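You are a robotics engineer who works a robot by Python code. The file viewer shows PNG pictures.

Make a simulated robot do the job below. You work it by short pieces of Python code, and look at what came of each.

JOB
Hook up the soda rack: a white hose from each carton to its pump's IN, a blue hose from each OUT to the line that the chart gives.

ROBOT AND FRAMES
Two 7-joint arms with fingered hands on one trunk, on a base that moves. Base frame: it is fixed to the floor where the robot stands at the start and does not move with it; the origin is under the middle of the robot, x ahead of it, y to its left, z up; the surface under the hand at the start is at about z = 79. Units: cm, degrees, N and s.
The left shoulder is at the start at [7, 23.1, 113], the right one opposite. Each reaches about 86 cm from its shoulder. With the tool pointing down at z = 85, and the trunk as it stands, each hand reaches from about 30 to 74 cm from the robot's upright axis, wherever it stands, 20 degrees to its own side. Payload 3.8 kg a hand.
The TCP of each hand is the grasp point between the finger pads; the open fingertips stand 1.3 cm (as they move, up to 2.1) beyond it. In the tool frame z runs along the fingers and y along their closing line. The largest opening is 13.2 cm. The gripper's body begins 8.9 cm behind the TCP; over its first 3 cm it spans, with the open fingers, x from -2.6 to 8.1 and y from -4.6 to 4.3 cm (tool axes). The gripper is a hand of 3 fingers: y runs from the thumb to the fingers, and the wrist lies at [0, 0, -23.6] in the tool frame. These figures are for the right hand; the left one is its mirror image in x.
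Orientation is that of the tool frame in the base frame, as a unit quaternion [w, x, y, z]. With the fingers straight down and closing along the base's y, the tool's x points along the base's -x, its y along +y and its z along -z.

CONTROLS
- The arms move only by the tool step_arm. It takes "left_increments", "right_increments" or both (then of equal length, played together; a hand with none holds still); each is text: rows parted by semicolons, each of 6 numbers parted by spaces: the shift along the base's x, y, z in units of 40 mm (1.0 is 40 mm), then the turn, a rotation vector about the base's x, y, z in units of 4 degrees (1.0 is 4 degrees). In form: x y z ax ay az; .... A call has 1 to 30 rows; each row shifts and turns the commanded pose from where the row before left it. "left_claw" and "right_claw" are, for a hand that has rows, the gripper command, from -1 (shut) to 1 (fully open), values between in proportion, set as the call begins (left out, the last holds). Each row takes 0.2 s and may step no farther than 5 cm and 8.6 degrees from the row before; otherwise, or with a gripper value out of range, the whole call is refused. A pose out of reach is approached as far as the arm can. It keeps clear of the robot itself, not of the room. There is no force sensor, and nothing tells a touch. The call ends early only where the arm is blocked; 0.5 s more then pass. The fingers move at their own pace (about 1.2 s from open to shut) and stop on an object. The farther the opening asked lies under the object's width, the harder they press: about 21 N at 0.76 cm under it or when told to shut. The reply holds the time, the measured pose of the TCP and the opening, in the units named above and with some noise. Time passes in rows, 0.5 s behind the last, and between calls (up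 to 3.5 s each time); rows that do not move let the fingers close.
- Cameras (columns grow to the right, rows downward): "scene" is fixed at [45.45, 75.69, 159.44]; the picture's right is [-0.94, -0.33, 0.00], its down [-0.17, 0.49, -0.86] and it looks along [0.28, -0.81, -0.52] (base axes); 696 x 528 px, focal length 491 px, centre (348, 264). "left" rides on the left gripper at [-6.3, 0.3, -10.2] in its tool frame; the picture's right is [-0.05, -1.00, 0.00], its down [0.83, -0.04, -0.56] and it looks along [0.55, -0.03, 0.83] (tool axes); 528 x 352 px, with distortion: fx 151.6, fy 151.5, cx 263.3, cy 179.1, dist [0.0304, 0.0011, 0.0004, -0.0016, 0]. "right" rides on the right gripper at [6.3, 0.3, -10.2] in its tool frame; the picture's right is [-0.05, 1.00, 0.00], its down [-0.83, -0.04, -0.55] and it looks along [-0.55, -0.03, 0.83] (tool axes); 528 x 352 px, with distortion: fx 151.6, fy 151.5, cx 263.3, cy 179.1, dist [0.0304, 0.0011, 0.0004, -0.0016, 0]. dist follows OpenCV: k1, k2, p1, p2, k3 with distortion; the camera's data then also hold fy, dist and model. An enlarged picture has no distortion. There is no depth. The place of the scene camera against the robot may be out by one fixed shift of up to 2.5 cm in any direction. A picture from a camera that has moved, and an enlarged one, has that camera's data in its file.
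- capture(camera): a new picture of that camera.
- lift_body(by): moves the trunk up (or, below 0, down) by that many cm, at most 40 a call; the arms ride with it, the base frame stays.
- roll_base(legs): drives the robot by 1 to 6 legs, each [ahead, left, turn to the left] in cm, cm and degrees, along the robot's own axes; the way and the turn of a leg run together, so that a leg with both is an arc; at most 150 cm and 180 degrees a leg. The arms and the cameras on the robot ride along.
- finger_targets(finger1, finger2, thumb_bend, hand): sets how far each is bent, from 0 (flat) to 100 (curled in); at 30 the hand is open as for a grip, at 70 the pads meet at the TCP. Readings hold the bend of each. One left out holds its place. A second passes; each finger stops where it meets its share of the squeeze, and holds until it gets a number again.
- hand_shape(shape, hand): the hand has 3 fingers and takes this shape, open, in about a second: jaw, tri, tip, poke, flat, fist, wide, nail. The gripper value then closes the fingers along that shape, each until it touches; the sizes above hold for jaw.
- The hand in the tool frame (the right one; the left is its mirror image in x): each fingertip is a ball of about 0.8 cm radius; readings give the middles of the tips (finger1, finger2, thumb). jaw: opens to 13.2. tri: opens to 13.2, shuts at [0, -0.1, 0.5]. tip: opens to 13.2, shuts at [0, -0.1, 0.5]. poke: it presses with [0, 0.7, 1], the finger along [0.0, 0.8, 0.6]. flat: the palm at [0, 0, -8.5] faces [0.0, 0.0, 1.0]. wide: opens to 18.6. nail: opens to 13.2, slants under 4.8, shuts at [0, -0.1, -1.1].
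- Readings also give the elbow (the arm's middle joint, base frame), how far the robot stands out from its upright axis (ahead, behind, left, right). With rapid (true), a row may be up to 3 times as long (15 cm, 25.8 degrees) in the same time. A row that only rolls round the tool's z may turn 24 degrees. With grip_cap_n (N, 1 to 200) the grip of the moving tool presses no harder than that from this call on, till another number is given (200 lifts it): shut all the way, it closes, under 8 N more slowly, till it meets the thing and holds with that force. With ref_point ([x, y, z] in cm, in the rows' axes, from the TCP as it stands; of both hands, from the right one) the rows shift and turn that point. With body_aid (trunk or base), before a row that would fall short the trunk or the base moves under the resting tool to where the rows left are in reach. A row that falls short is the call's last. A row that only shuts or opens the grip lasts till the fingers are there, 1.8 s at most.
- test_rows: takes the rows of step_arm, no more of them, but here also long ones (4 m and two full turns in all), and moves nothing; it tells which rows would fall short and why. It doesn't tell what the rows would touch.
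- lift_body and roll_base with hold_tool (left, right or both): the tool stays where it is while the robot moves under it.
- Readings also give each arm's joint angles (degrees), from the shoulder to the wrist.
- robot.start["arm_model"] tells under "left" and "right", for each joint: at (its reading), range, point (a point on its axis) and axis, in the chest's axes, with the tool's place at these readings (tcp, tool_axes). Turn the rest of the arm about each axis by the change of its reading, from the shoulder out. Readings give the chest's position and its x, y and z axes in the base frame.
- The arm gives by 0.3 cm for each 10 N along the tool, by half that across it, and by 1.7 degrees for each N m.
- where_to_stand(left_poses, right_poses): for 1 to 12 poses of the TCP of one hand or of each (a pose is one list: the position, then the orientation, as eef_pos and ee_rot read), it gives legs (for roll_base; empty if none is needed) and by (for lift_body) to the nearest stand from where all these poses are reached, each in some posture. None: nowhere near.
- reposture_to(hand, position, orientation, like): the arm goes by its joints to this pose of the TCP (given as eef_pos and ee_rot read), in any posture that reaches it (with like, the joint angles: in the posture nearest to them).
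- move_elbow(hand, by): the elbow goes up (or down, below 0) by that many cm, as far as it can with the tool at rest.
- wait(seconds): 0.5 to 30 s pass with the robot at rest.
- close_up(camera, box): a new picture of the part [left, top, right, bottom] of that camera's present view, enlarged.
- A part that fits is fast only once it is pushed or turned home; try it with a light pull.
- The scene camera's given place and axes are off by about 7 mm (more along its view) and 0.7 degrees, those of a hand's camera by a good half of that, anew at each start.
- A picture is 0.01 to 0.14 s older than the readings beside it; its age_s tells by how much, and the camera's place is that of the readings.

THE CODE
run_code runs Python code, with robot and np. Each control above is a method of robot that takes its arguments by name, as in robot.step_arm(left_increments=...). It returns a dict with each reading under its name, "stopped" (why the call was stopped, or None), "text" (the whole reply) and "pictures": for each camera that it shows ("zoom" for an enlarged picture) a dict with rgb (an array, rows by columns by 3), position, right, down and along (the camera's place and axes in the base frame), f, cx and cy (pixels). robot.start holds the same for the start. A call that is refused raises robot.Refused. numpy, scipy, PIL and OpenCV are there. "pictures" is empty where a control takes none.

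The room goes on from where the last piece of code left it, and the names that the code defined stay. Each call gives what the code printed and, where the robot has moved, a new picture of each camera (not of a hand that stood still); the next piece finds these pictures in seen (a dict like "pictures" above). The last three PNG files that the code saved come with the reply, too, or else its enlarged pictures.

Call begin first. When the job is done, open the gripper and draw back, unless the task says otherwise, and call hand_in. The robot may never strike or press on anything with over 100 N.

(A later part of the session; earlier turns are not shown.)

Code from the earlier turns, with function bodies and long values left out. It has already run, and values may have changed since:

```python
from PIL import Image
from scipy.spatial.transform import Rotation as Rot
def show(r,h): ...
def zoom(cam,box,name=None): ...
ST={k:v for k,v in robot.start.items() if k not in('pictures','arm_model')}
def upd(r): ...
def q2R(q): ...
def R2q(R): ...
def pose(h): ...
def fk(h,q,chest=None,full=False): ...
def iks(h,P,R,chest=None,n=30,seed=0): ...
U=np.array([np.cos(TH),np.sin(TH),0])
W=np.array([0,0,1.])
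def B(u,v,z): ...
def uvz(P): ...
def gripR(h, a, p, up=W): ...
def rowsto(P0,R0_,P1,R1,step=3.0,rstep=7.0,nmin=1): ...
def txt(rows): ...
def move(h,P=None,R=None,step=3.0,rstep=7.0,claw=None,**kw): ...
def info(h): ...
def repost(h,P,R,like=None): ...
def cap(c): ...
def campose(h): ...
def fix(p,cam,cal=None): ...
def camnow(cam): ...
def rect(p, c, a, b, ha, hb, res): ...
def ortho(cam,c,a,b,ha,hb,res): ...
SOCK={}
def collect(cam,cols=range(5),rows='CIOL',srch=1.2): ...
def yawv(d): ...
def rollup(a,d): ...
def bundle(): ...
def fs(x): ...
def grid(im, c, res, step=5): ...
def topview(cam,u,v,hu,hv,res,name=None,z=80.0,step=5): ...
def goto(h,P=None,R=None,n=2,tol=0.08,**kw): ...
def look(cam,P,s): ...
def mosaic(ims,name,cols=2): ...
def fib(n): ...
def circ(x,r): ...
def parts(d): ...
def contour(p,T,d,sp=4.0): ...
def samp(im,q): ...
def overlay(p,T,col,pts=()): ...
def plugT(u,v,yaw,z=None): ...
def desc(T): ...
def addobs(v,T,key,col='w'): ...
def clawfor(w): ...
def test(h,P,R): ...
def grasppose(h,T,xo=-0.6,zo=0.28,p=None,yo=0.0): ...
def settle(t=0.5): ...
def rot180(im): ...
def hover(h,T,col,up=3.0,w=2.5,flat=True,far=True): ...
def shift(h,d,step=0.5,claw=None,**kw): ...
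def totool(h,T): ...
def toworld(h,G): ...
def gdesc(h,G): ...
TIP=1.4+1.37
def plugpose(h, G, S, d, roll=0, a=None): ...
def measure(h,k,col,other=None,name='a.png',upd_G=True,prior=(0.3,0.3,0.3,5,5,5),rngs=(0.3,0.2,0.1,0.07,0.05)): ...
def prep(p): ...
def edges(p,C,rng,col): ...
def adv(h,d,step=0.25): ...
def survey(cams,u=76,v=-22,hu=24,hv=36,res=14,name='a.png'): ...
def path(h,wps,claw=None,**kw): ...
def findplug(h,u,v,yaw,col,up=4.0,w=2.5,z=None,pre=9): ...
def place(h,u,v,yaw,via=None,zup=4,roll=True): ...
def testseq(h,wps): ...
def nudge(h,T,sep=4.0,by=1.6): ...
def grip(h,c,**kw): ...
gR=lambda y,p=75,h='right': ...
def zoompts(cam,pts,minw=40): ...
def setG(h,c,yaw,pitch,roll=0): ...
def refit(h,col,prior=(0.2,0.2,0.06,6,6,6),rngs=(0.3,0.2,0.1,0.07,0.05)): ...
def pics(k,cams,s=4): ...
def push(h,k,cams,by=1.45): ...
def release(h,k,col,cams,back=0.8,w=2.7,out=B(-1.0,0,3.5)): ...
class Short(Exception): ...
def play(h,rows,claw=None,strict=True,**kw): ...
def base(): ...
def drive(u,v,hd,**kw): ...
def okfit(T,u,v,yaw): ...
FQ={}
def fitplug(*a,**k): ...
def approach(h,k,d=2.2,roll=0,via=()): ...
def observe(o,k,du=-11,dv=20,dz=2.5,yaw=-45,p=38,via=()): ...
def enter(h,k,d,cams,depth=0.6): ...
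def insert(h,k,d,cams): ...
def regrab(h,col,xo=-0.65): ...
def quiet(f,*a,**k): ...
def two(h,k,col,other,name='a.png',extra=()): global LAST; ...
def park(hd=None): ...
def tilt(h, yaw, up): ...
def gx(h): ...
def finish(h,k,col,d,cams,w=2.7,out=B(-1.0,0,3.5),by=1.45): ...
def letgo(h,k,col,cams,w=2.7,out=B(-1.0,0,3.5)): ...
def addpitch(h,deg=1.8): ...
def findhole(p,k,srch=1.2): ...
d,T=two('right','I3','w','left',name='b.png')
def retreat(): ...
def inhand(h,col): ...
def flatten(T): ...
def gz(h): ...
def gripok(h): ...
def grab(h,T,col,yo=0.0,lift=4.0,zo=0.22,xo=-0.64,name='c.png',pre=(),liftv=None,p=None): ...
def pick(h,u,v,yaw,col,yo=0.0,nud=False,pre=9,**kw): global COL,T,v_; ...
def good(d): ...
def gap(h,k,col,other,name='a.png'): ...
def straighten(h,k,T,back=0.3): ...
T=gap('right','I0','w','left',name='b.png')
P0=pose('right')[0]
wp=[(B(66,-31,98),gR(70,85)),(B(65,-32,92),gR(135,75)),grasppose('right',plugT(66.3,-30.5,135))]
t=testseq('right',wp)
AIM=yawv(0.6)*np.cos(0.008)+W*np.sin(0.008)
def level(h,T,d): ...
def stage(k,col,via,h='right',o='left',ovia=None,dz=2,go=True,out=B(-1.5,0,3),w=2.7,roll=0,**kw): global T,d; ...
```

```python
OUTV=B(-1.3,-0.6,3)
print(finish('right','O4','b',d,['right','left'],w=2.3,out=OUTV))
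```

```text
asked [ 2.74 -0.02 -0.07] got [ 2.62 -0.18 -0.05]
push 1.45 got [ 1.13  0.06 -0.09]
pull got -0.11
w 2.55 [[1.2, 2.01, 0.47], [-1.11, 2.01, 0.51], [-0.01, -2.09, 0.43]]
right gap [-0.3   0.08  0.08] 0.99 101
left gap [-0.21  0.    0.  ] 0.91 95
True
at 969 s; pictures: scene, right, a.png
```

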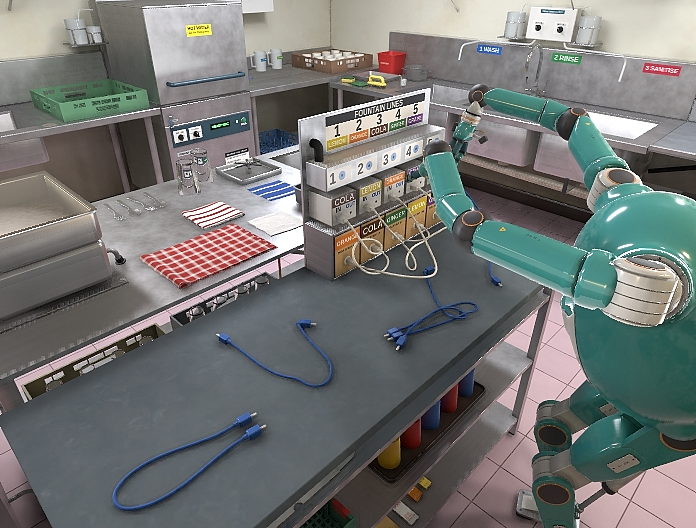

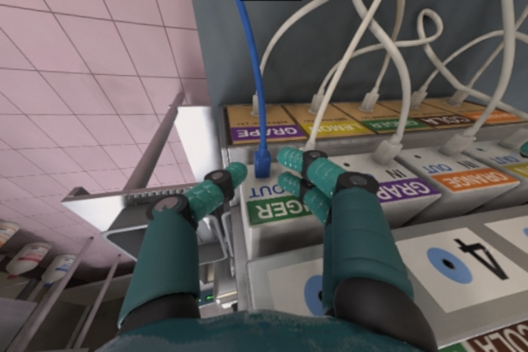

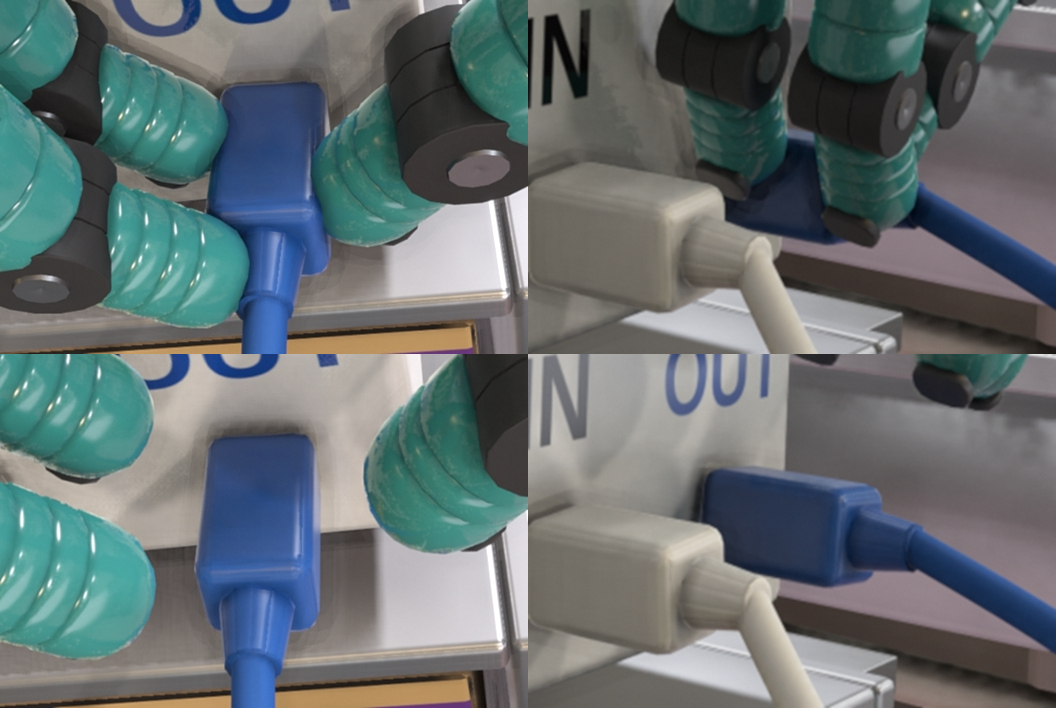

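```python
shift('left',B(-2,2,6),2.0);retreat()
move('left',B(52,48,106),gR(30,85,'left'));info('left')
path('right',[(B(66,-25,108),gR(30,85),3),(B(63,6,92),gR(100,85),3)],claw=clawfor(3));settle();info('right')
topview('right',65,10,7,9,36,'a.png',z=80.3,step=1);
```

```text
move err left [ 0.07  0.18 -0.43] 0.4
left uvz [ 52.07  48.18 105.57] z [ 0.07  0.04 -1.  ] w 13.19 q [106.2, 86.5, -60.2, 61.2, 91.9, -105.4, -83.1] elb [ 25.91  33.78 118.73]
right uvz [62.96  6.19 92.1 ] z [-0.01  0.09 -1.  ] w 3.01 q [119.8, 27.5, -79.2, 82.9, 98.4, -82.3, -85.3] elb [ 68.16 -25.44 116.86]
at 985 s; pictures: scene, right, left, a.png
```

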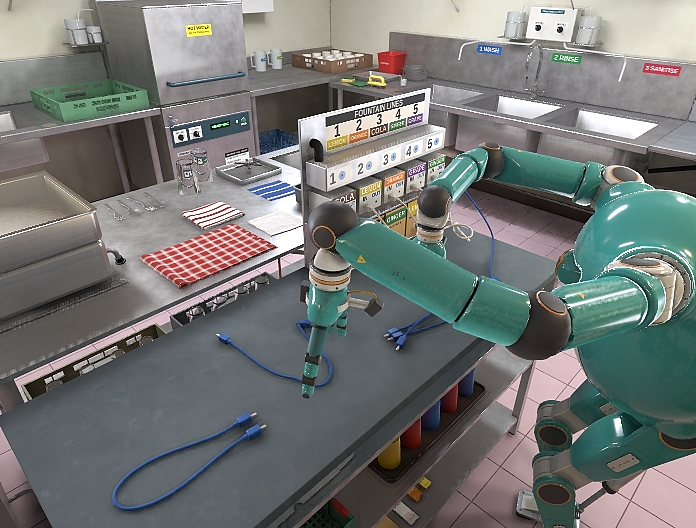

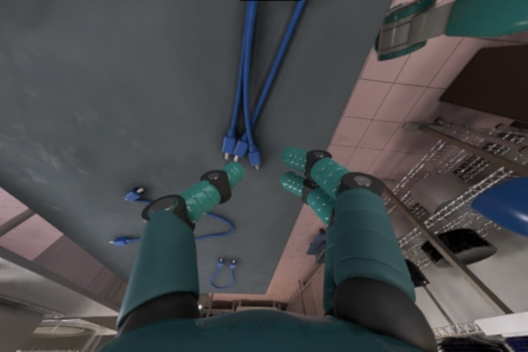

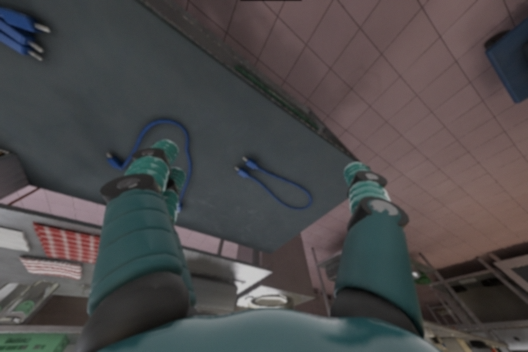

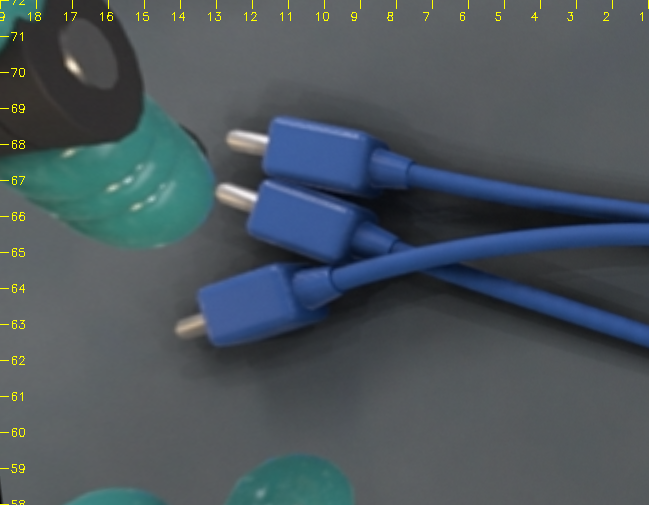

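```python
imA,pA=topview('right',65,6,5,8,40,z=80.3,step=1)
move('right',B(58,5,90),gR(30,80));settle()
imB,pB=topview('right',65,6,5,8,40,z=80.3,step=1)
mosaic([imA,imB],'a.png',cols=1);print(uvz(pA['position']),uvz(pB['position']))
```

```text
move err right [ 0.15 -0.33 -0.07] 0.1
[ 63.76  -1.12 101.93] [51.08  1.2  99.16]
at 988 s; pictures: scene, right, a.png
```

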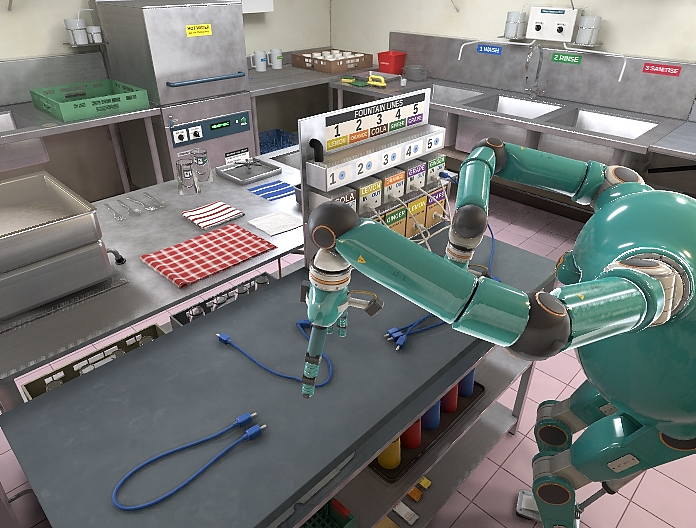

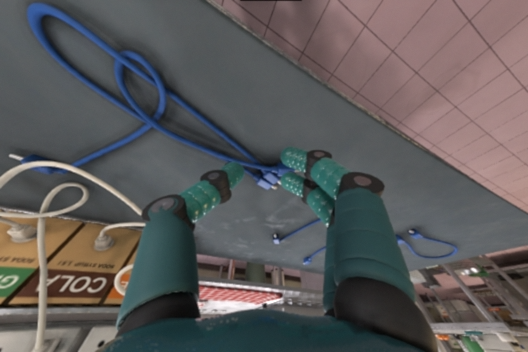

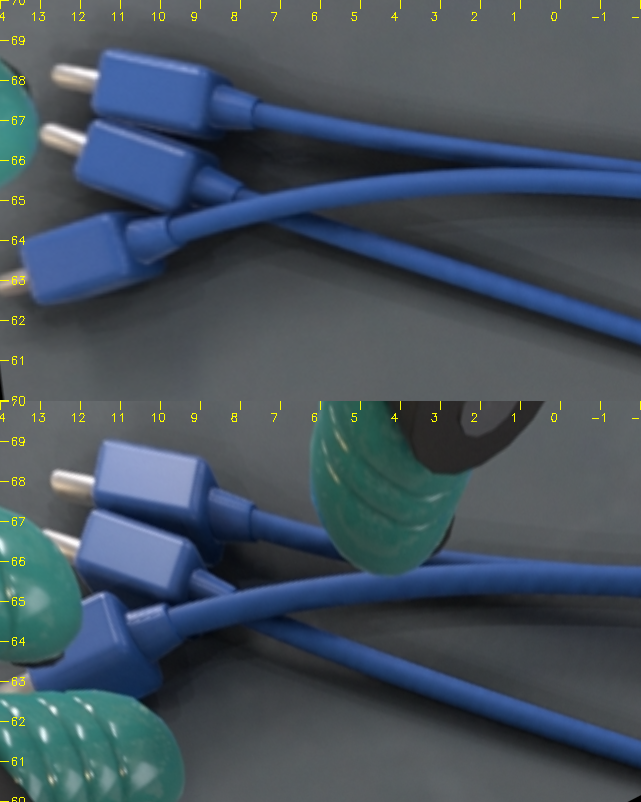

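```python
T0_=plugT(63.5,12.0,107,80.1);T0_=(T0_[0],T0_[1]@Rot.from_rotvec([0,0.12,0]).as_matrix())
P,R=grasppose('right',plugT(63.5,12.0,107),xo=0.9)
path('right',[(P+W*8,R,3),(P+W*3.5,R,2)],claw=clawfor(2.4));settle();info('right')
v_=look('right',T0_[0],5.5)
T=fitplug([v_,pB],T0_,'b',rngs=(0.5,0.4,0.3,0.2,0.1,0.07,0.05),prior=(1,1,0.5,15,15,15));print(desc(T))
mosaic([rot180(overlay(v_,T,'b'))],'a.png')
```

```text
right uvz [63.26 12.82 84.3 ] z [-0.08  0.25 -0.97] w 2.36 q [112.8, 19.7, -81.2, 71.3, 93.9, -68.2, -98.1] elb [ 67.34 -22.67 110.86]
fit n [115, 55] med err 0.006 inl 0.89 dx [-0.28 -0.09 -0.05 -0.03  4.5  -0.63]
c [63.67 11.76 80.08] yaw 106.4 pitch -11.4 roll -0.1
at 992 s; pictures: scene, right, a.png
```

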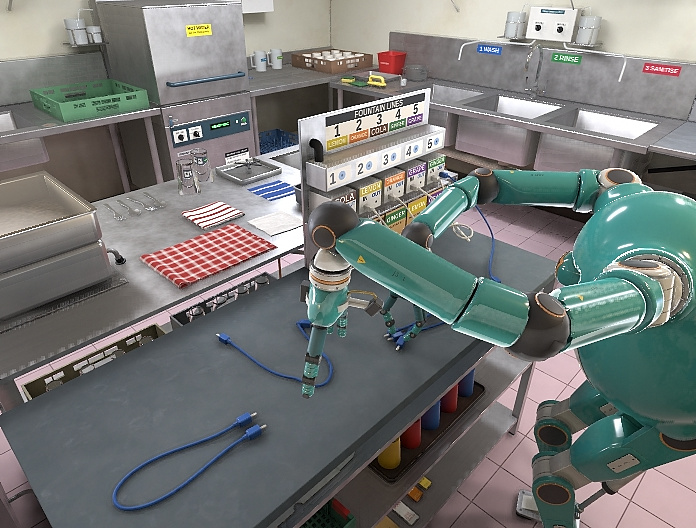

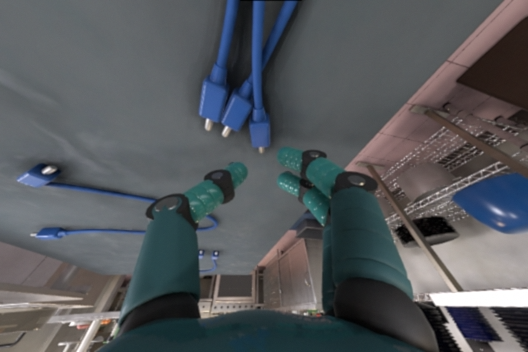

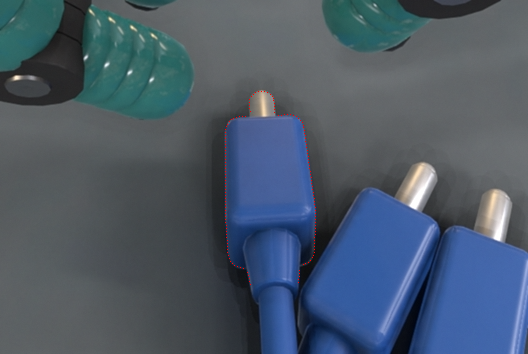

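```python
Tf=plugT(63.67,11.76,106.4);P,R=grasppose('right',Tf,xo=0.95,zo=0.15,p=86,yo=0.1)
path('right',[(P+W*2.2,R,1.0),(P,R,0.5)]);grip('right',-1);settle();shift('right',B(-1.5,0,3),0.7);settle()
a=look('right',pose('right')[0],5);mosaic([rot180(a['rgb'])],'a.png');print(ST['right_gripper_width'])
if ST['right_gripper_width']>0.5:
    path('right',[(B(58,6,92),gR(100,85),1.2),(B(55,-8,96),gR(60,85),1.2)]);settle()
    Image.fromarray(look('scene',B(64,-5,82),22)['rgb']).save('b.png')
```

```text
w 1.01 [[1.19, 1.41, 0.53], [-1.19, 0.9, 0.43], [0.01, -1.32, 0.34]]
0.97
at 1003 s; pictures: scene, right, a.png, b.png
```

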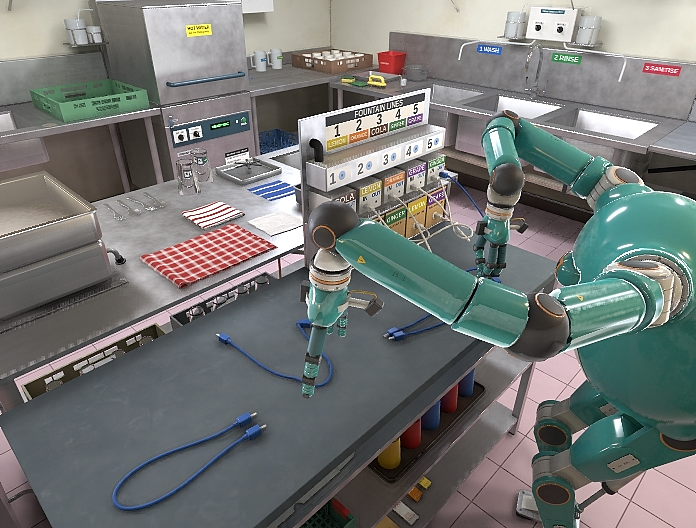

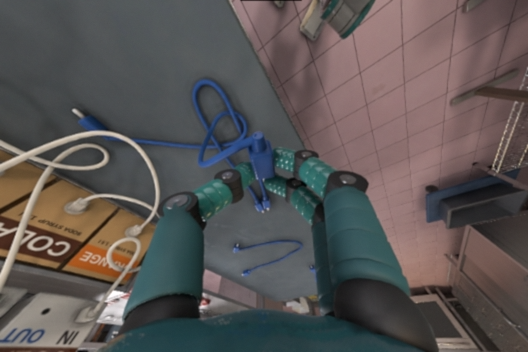

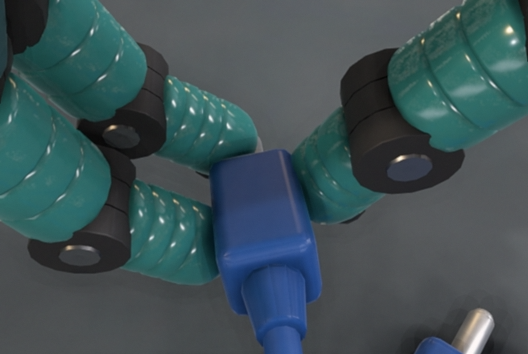

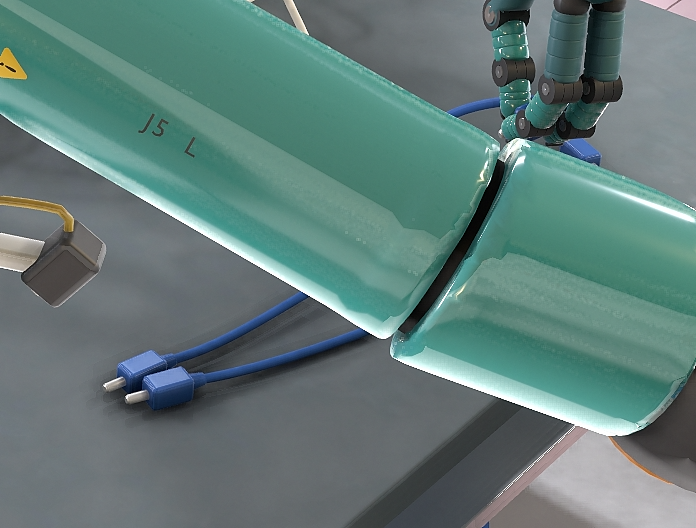

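```python
move('left',B(62,30,102),gR(-85,80,'left'));settle();info('left')
a=look('left',B(62,-10,85),20)
path('right',[(B(55,-20,95),gR(20,85),1.0)]);settle()
b=look('left',B(62,-12,85),20);mosaic([rot180(a['rgb']),rot180(b['rgb'])],'a.png')
```

```text
left uvz [ 62.06  29.93 102.07] z [ 0.02 -0.18 -0.98] w 13.19 q [100.8, 70.5, -50.9, 72.2, 99.8, -108.4, -169.6] elb [ 33.55  32.17 115.22]
at 1011 s; pictures: scene, right, left, a.png
```

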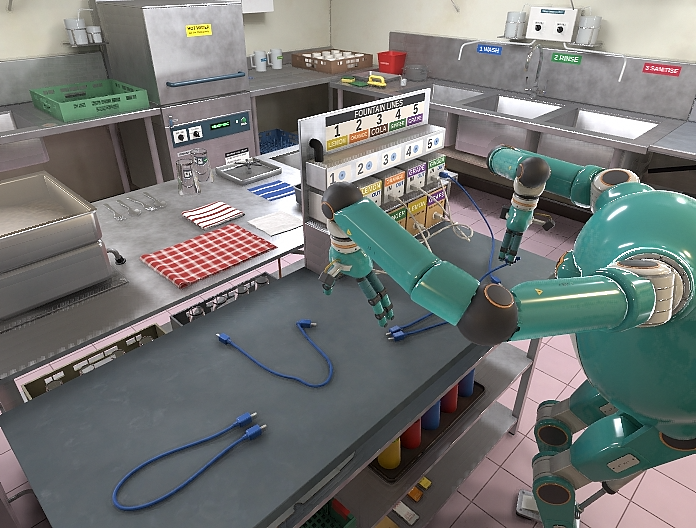

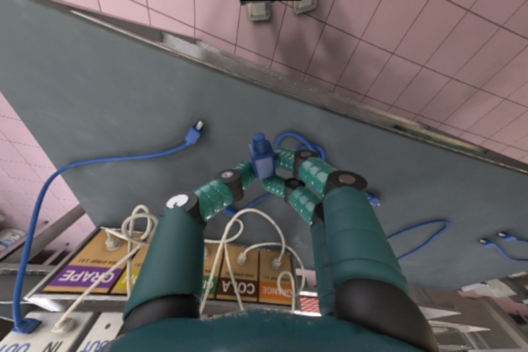

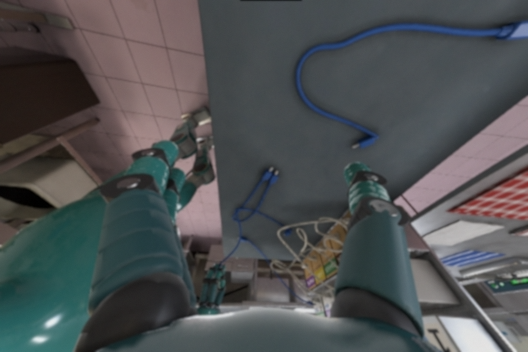

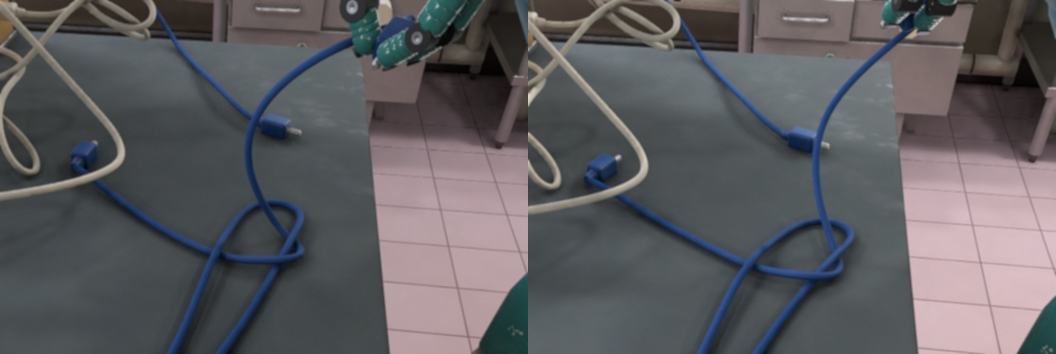

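```python
wp=[(B(63,8,96),gR(-90,88,'left')),(B(63,4,87),gR(-100,90,'left'))]
t=testseq('left',wp+[(B(63,4,80.4),gR(-100,90,'left')),(B(66,22,86),gR(-85,85,'left'))]);print(t)
path('left',[(a,b,2.5) for a,b in wp],claw=clawfor(2.4));settle();info('left')
topview('left',63,1,8,12,32,'a.png',z=79.5,step=1);
```

```text
every row is in reach
left uvz [63.01  3.68 87.  ] z [ 0.  0. -1.] w 2.41 q [98.1, 48.4, -64.3, 105.5, 86.0, -95.1, -136.4] elb [ 43.01  25.9  108.04]
at 1015 s; pictures: scene, left, a.png
```

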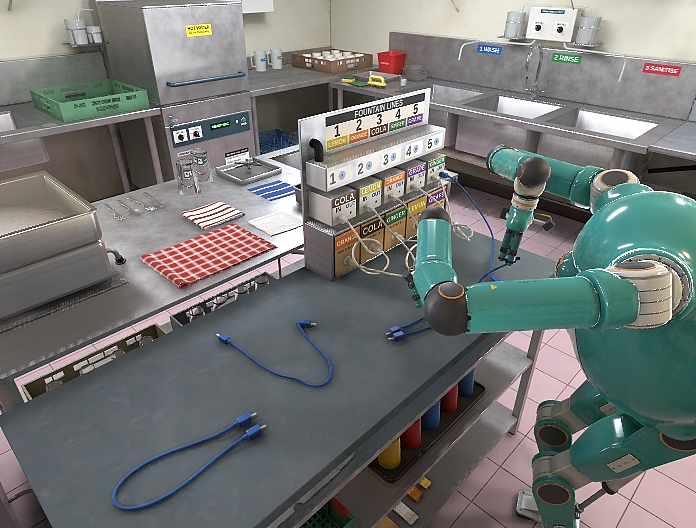

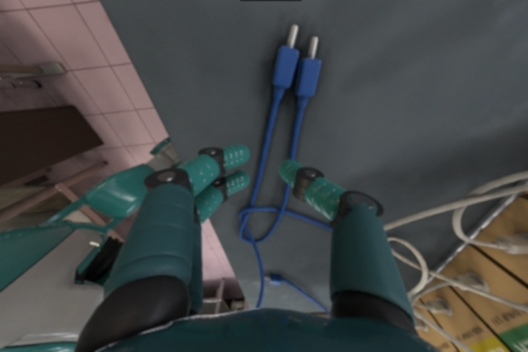

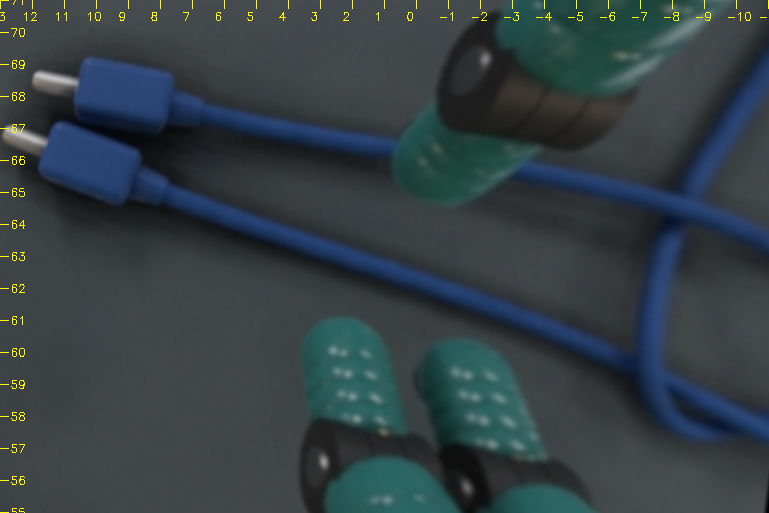

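```python
path('left',[(B(62.6,1,83),gR(-109,90,'left'),1.0),(B(62.6,1,80.38),None,0.5)]);grip('left',-1,grip_cap_n=10);settle(1.0)
path('right',[(B(59,-21,104),gR(10,85),0.8)]);settle()
a=cap('left')
path('right',[(B(63,-22,113),gR(0,85),0.8)]);settle(1.0)
b=cap('left');mosaic([rot180(a['rgb']),rot180(b['rgb'])],'a.png');print(ST['right_gripper_width'],ST['left_gripper_width'])
Image.fromarray(look('scene',B(63,-12,92),24)['rgb']).save('b.png')
```

```text
w 0.0 [[-1.22, 0.96, 0.49], [1.18, 0.89, 0.63], [-0.02, -0.84, 0.46]]
0.8 0.0
at 1027 s; pictures: scene, right, left, a.png, b.png
```

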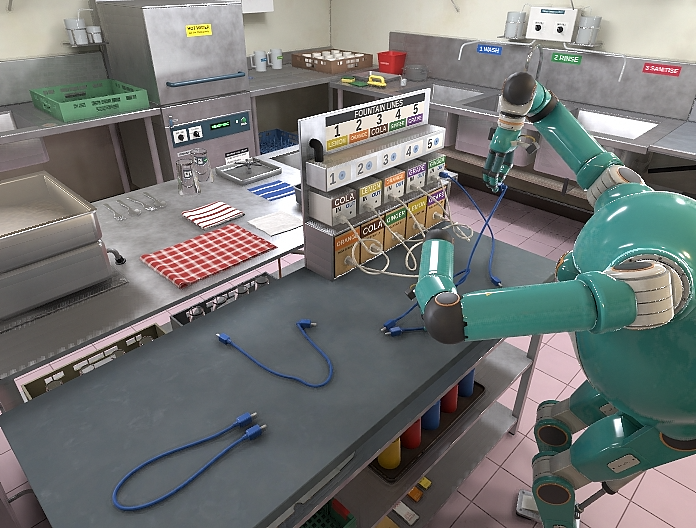

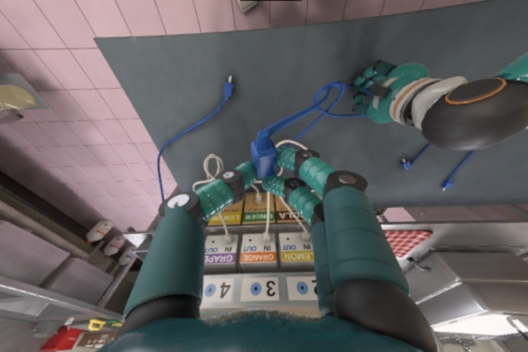

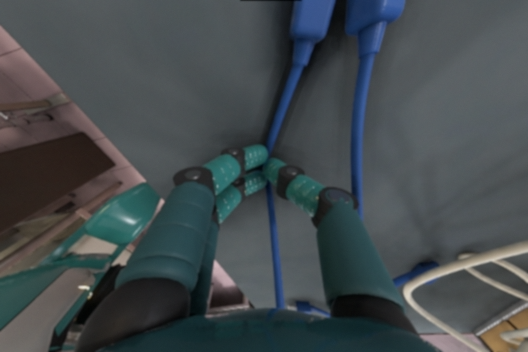

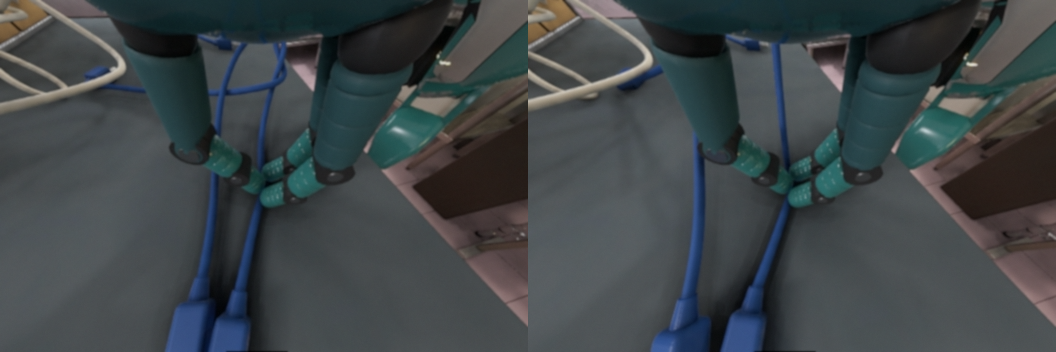

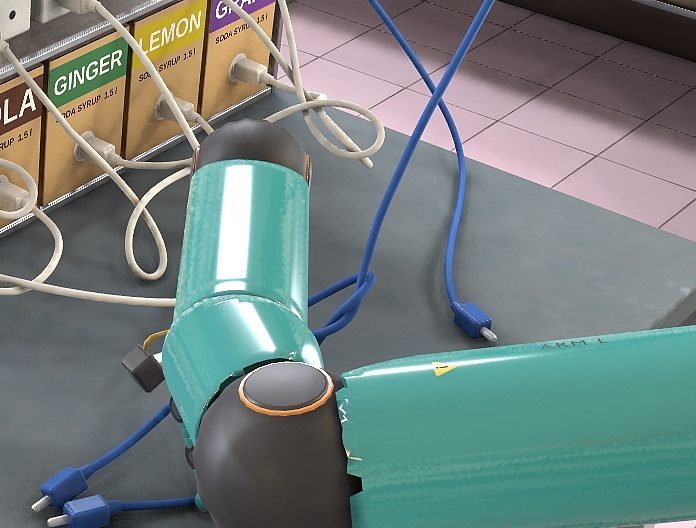

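```python
path('right',[(B(67,-20,124),gR(0,75),0.7)]);settle(1.0)
a=look('right',B(64,-10,88),16);w1=ST['right_gripper_width']
mosaic([rot180(a['rgb']),look('scene',B(63,-12,95),22)['rgb']],'b.png');print(w1,ST['left_gripper_width'])
```

```text
0.84 0.0
at 1032 s; pictures: scene, right, b.png
```

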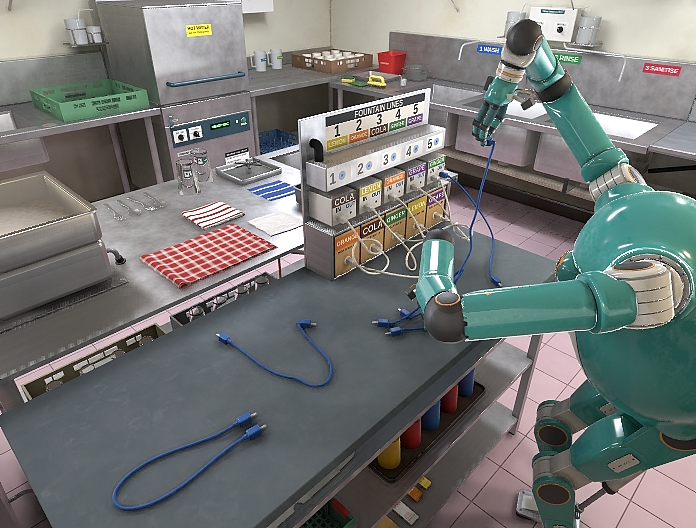

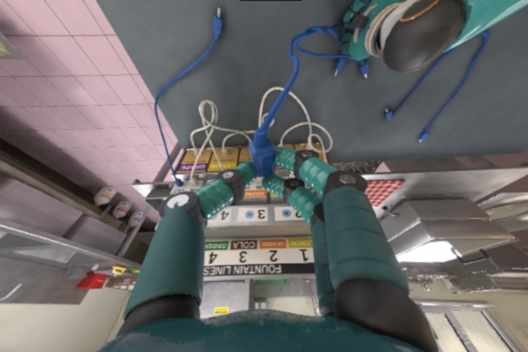

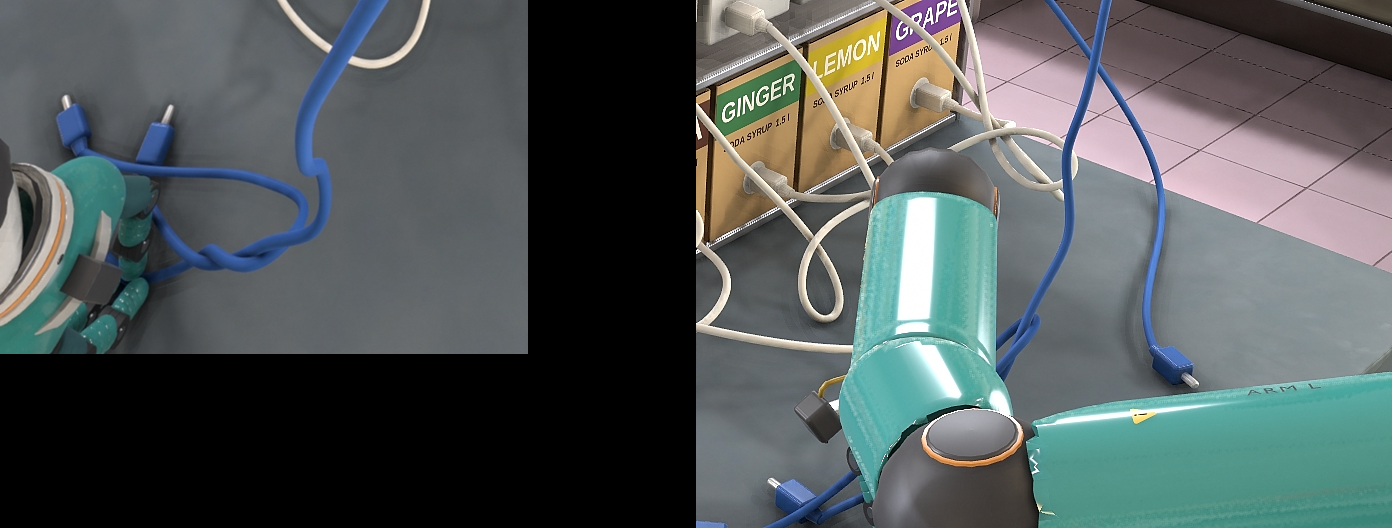

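```python
wp=[(B(70,-22,132),gR(0,68),0.6),(B(71,-24,139),gR(0,62),0.6)];print(testseq('right',[(a,b) for a,b,c in wp]))
path('right',wp[:1]);settle(1.0);a=look('right',B(65,-10,90),16);print(ST['right_gripper_width'])
path('right',wp[1:]);settle(1.5);b=look('right',B(65,-12,90),18)
mosaic([rot180(a['rgb']),rot180(b['rgb'])],'b.png');print(ST['right_gripper_width'],ST['left_gripper_width'])
```

```text
right hand would fall short: row 2 (row 2: joint 1, 6 at its end (1 is at the shoulder); short by 7.1 cm and 6.0 degrees; the last pose is in reach with the trunk moved by 5.0 cm; with body_aid the robot looks for a place from which the rows are in reach)
0.85
NOTE None ['right hand out of reach, approached as far as the arm can: row 2 (row 2: joint 1, 6 at its end (1 is at the shoulder); short by 0.8 cm and 0.0 degrees)']
Traceback (most recent call last):
  File "code118", line 3, in <module>
    path('right',wp[1:]);settle(1.5);b=look('right',B(65,-12,90),18)
    ~~~~^^^^^^^^^^^^^^^^
  File "code34", line 5, in path
    return play(h,rows,claw,**kw)
  File "code46", line 9, in play
    if strict and (r['stopped'] or any(('short' in l or 'out of reach' in l) for l in ex)): raise Short()
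                                                                                            ^^^^^^^^^^^^^
Short
at 1039 s; pictures: scene, right, 1124_zoom.png
```

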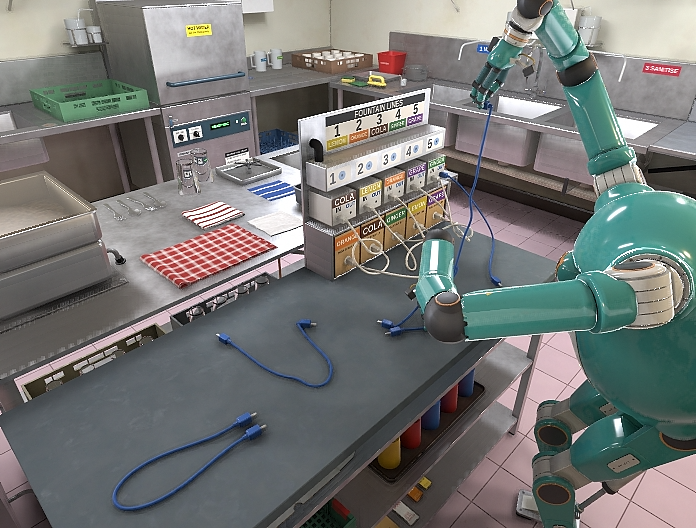

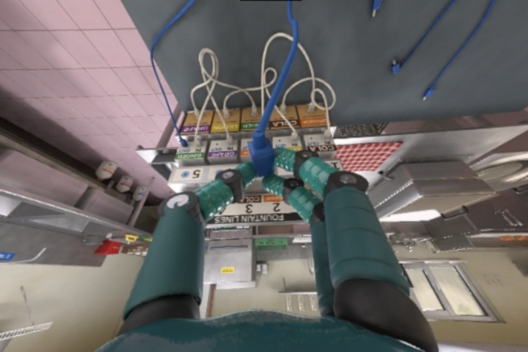

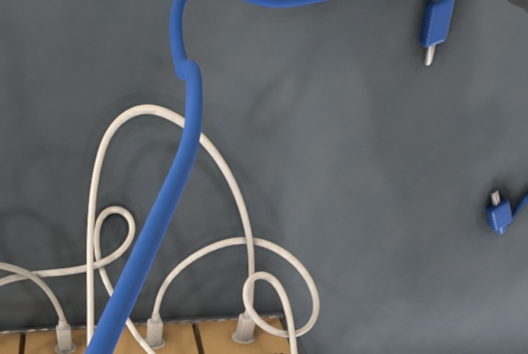

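```python
info('right')
path('right',[(B(68,-32,128),gR(20,80),0.6)]);settle(1.0);info('right')
a=look('right',B(64,-10,90),16)
mosaic([rot180(a['rgb']),rot180(cap('left')['rgb'])],'b.png');print(ST['right_gripper_width'],ST['left_gripper_width'])
```

```text
right uvz [ 70.13 -21.99 132.28] z [ 0.39  0.01 -0.92] w 0.85 q [169.1, 65.3, -89.9, 84.3, 115.7, -115.4, -12.3] elb [ 58.61 -47.23 137.47]
NOTE None ['right hand out of reach, approached as far as the arm can: row 10 (row 10: joint 1, 6 at its end (1 is at the shoulder); short by 0.7 cm and 1.0 degrees)']
Traceback (most recent call last):
  File "code119", line 2, in <module>
    path('right',[(B(68,-32,128),gR(20,80),0.6)]);settle(1.0);info('right')
    ~~~~^^^^^^^^^^^^^^^^^^^^^^^^^^^^^^^^^^^^^^^^^
  File "code34", line 5, in path
    return play(h,rows,claw,**kw)
  File "code46", line 9, in play
    if strict and (r['stopped'] or any(('short' in l or 'out of reach' in l) for l in ex)): raise Short()
                                                                                            ^^^^^^^^^^^^^
Short
at 1042 s; pictures: scene, right
```

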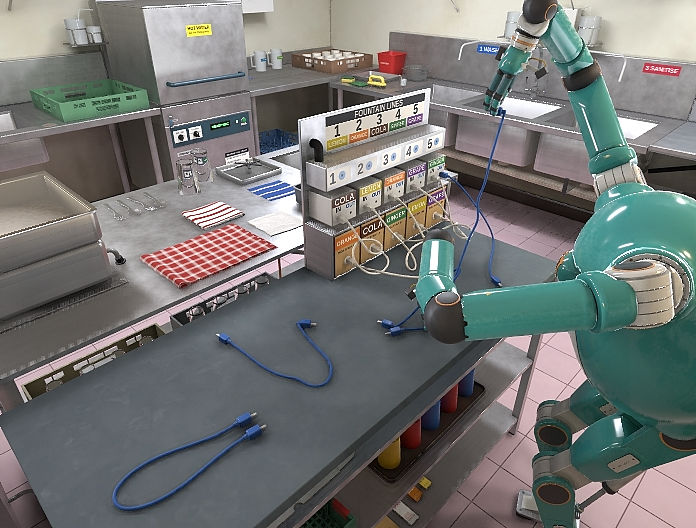

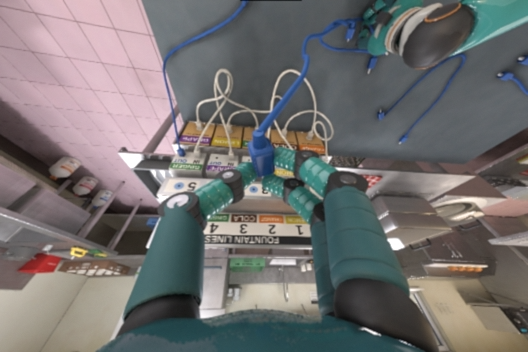

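```python
a=look('right',B(64,-6,88),12)
shift('left',B(2,7,0.25),0.5);settle(1.0);b=look('right',B(64,-4,88),14);print(ST['right_gripper_width'])
mosaic([rot180(a['rgb']),rot180(b['rgb'])],'b.png')
```

```text
0.83
at 1046 s; pictures: scene, left, b.png
```

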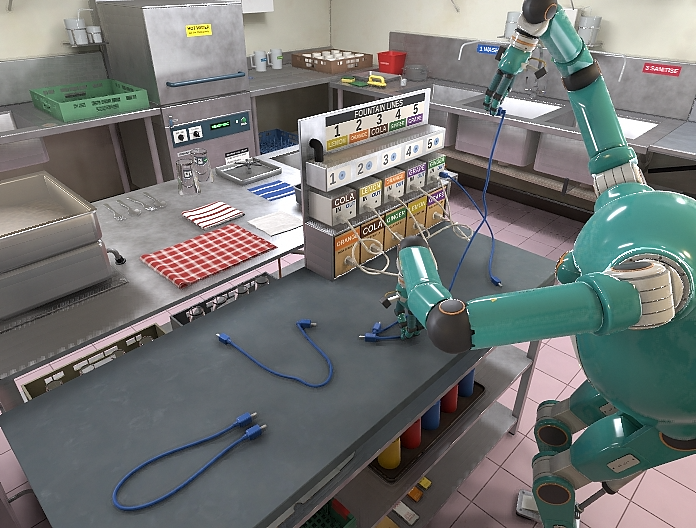

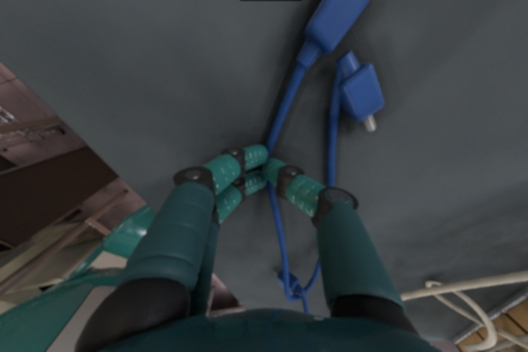

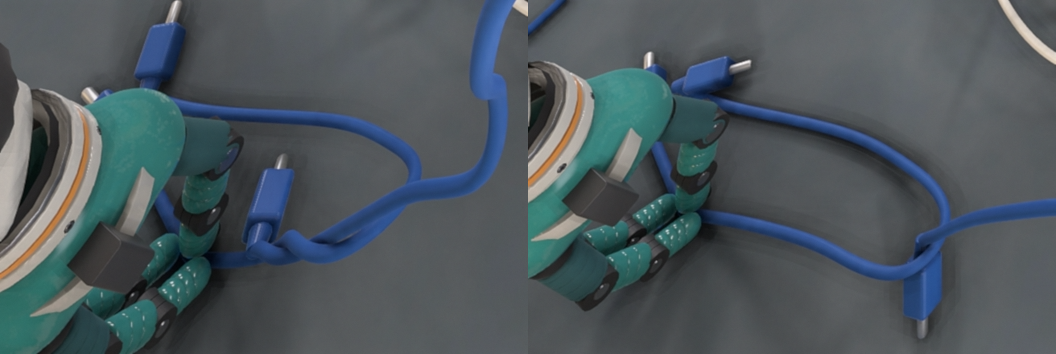

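```python
shift('left',B(2,7,0.0),0.5);settle(2.0);b=look('right',B(65,-6,88),20);print(ST['right_gripper_width'])
mosaic([rot180(b['rgb'])],'b.png')
```

```text
0.84
at 1052 s; pictures: scene, left, b.png
```

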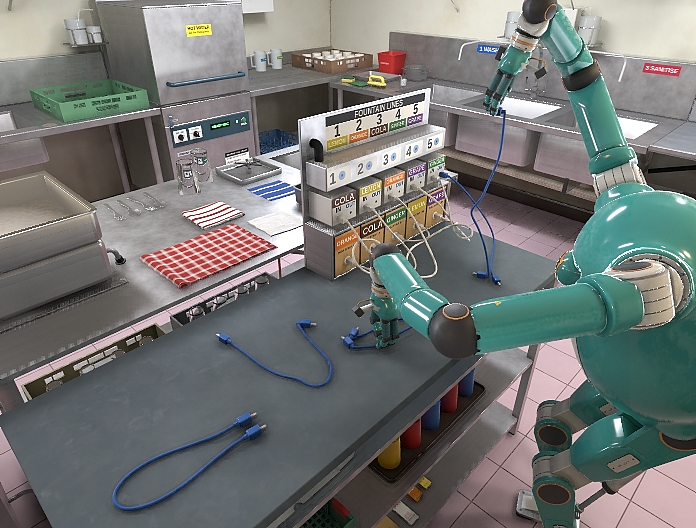

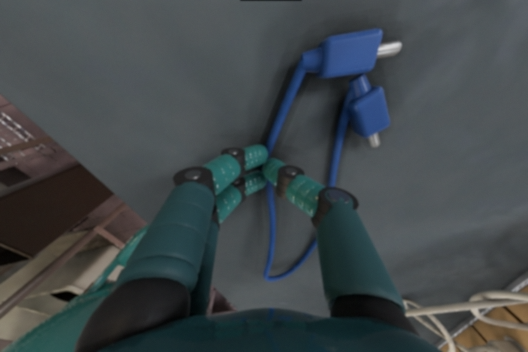

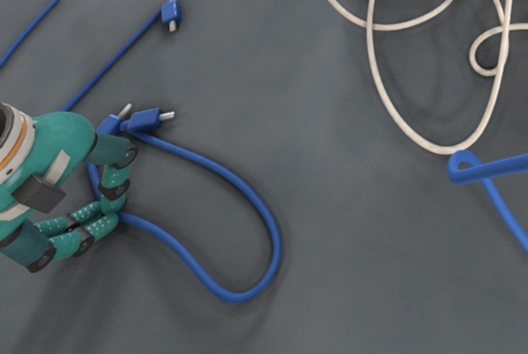

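```python
shift('left',B(0,-1,0.6),0.5);shift('left',B(-4,-7,0.3),0.6);grip('left',clawfor(2.6),grip_cap_n=200);shift('left',B(0,2,10),1.5)
move('left',B(60,32,104),gR(-80,80,'left'),claw=1)
path('right',[(B(69,-20,120),gR(0,75),1.2),(B(68,-10,102),gR(0,75),1.2),(B(68,-10,92),gR(-15,75),1.0)]);settle()
topview('left',66,-6,14,32,14,'b.png',z=79.8);
```

```text
w 2.73 [[-1.15, 2.05, 0.48], [1.17, 2.13, 0.49], [0.04, -2.2, 0.33]]
move err left [ 0.17 -0.21 -0.13] 0.2
at 1074 s; pictures: scene, right, left, b.png
```

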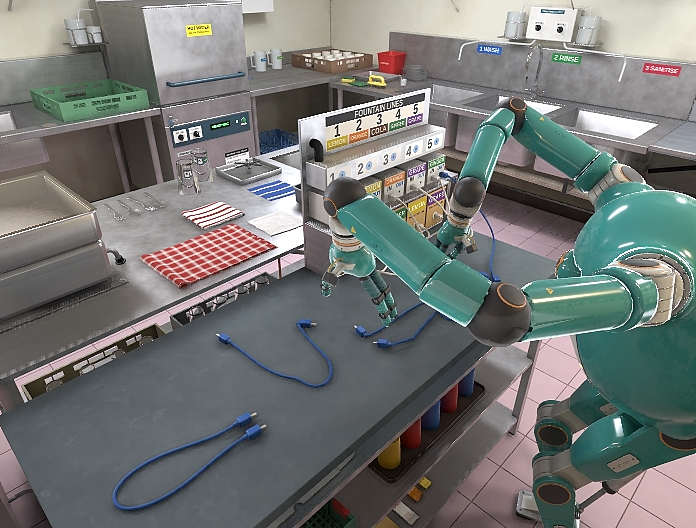

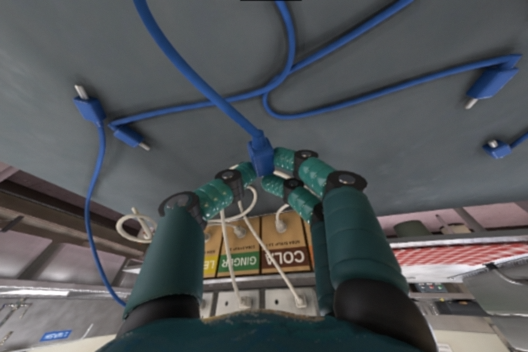

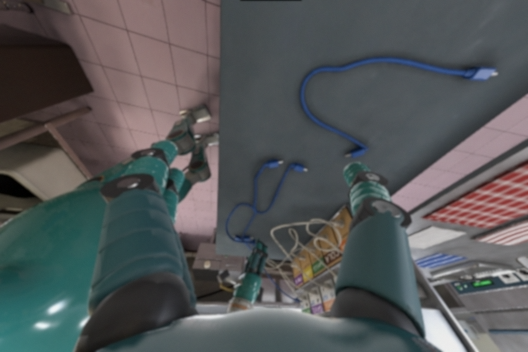

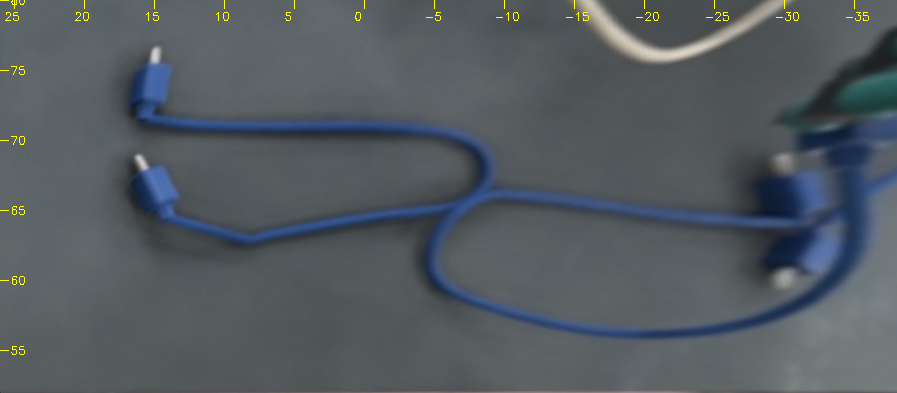

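```python
path('right',[(B(71,-13,86),gR(-20,70),1.0),(B(72,-14,82.2),gR(-20,60),0.6)]);settle()
grip('right',clawfor(3.4));settle();shift('right',B(-3,0,9),1.2);move('right',B(66,-16,94),gR(-10,88),claw=clawfor(6));settle()
topview('right',67,-18,12,20,22,'a.png',z=80.1);
```

```text
w 3.42 [[1.17, 2.47, 0.46], [-1.17, 2.26, 0.49], [-0.06, -2.6, 0.45]]
at 1083 s; pictures: scene, right, a.png
```

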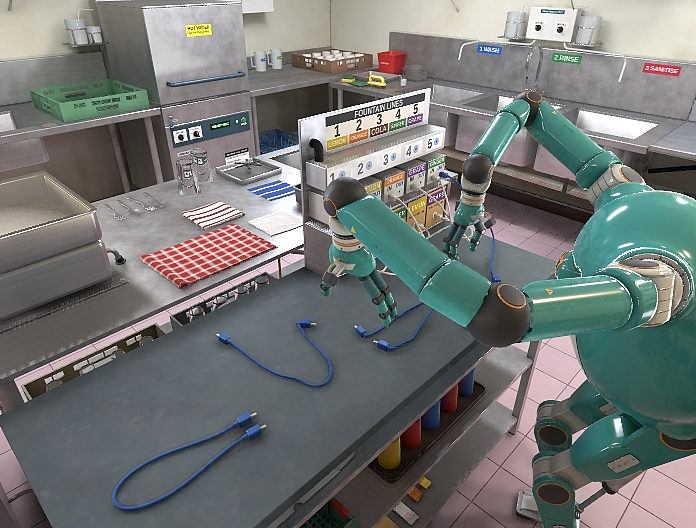

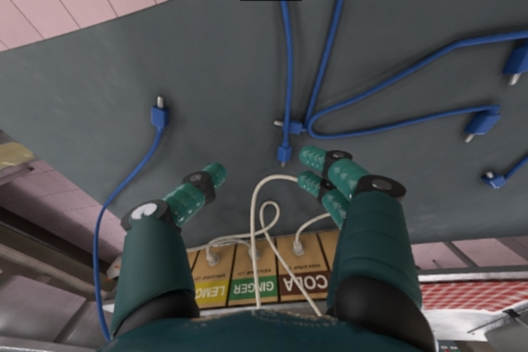

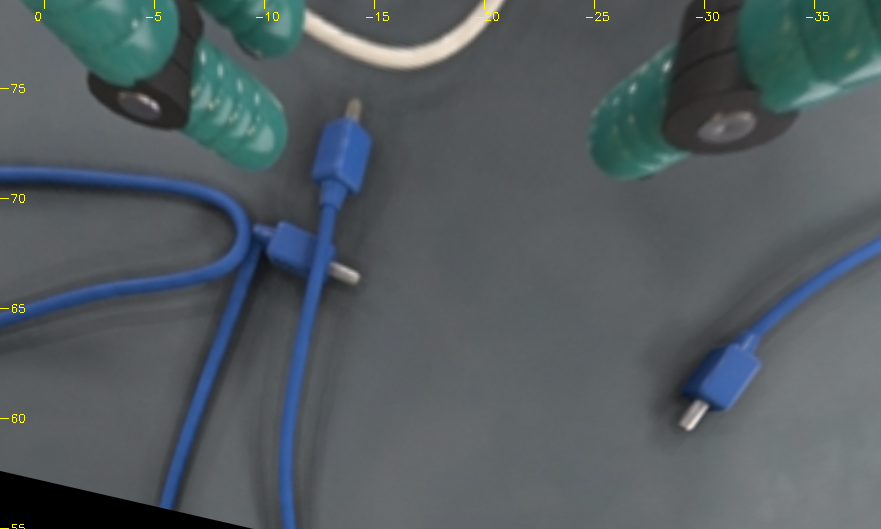

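```python
def findany(h,u,v,yaw,col,up=4.0,pre=8,z=None):
    T0=plugT(u,v,yaw,z);P,R=grasppose(h,T0)
    path(h,([(P+W*pre,R,3)] if pre else [])+[(P+W*up,R,2)],clawfor(2.7));settle();info(h)
    v_=look(h,T0[0],5.5);c=[]
    for ro in (0,-22,22,45):
      for pi in (0,10):
        Ti=(T0[0]+W*(0.0 if ro==0 else 0.2),T0[1]@Rot.from_euler('YX',[pi,ro],degrees=True).as_matrix())
        Ti=quiet(fitplug,[v_],Ti,col,rngs=(0.7,0.5,0.3,0.2,0.1,0.07,0.05),prior=(1,1,0.3,15,10,15));c.append((FQ['inl']*FQ['n'],FQ['inl'],FQ['n'],Ti))
    _,FQ['inl'],FQ['n'],T=max(c,key=lambda x:x[0]);print(desc(T),FQ['inl'],FQ['n'])
    return T,v_
T,v_=findany('right',71.8,-13.6,-12,'b');mosaic([rot180(overlay(v_,T,'b'))],'a.png')
```

```text
right uvz [ 71.23 -13.49  84.72] z [ 0.25 -0.06 -0.97] w 2.54 q [129.6, 50.9, -111.0, 115.2, 86.6, -66.5, 36.2] elb [ 70.33 -37.61 122.86]
c [ 71.55 -13.65  80.75] yaw -13.3 pitch -7.4 roll -40.4 1.0 111
at 1085 s; pictures: scene, right, a.png
```

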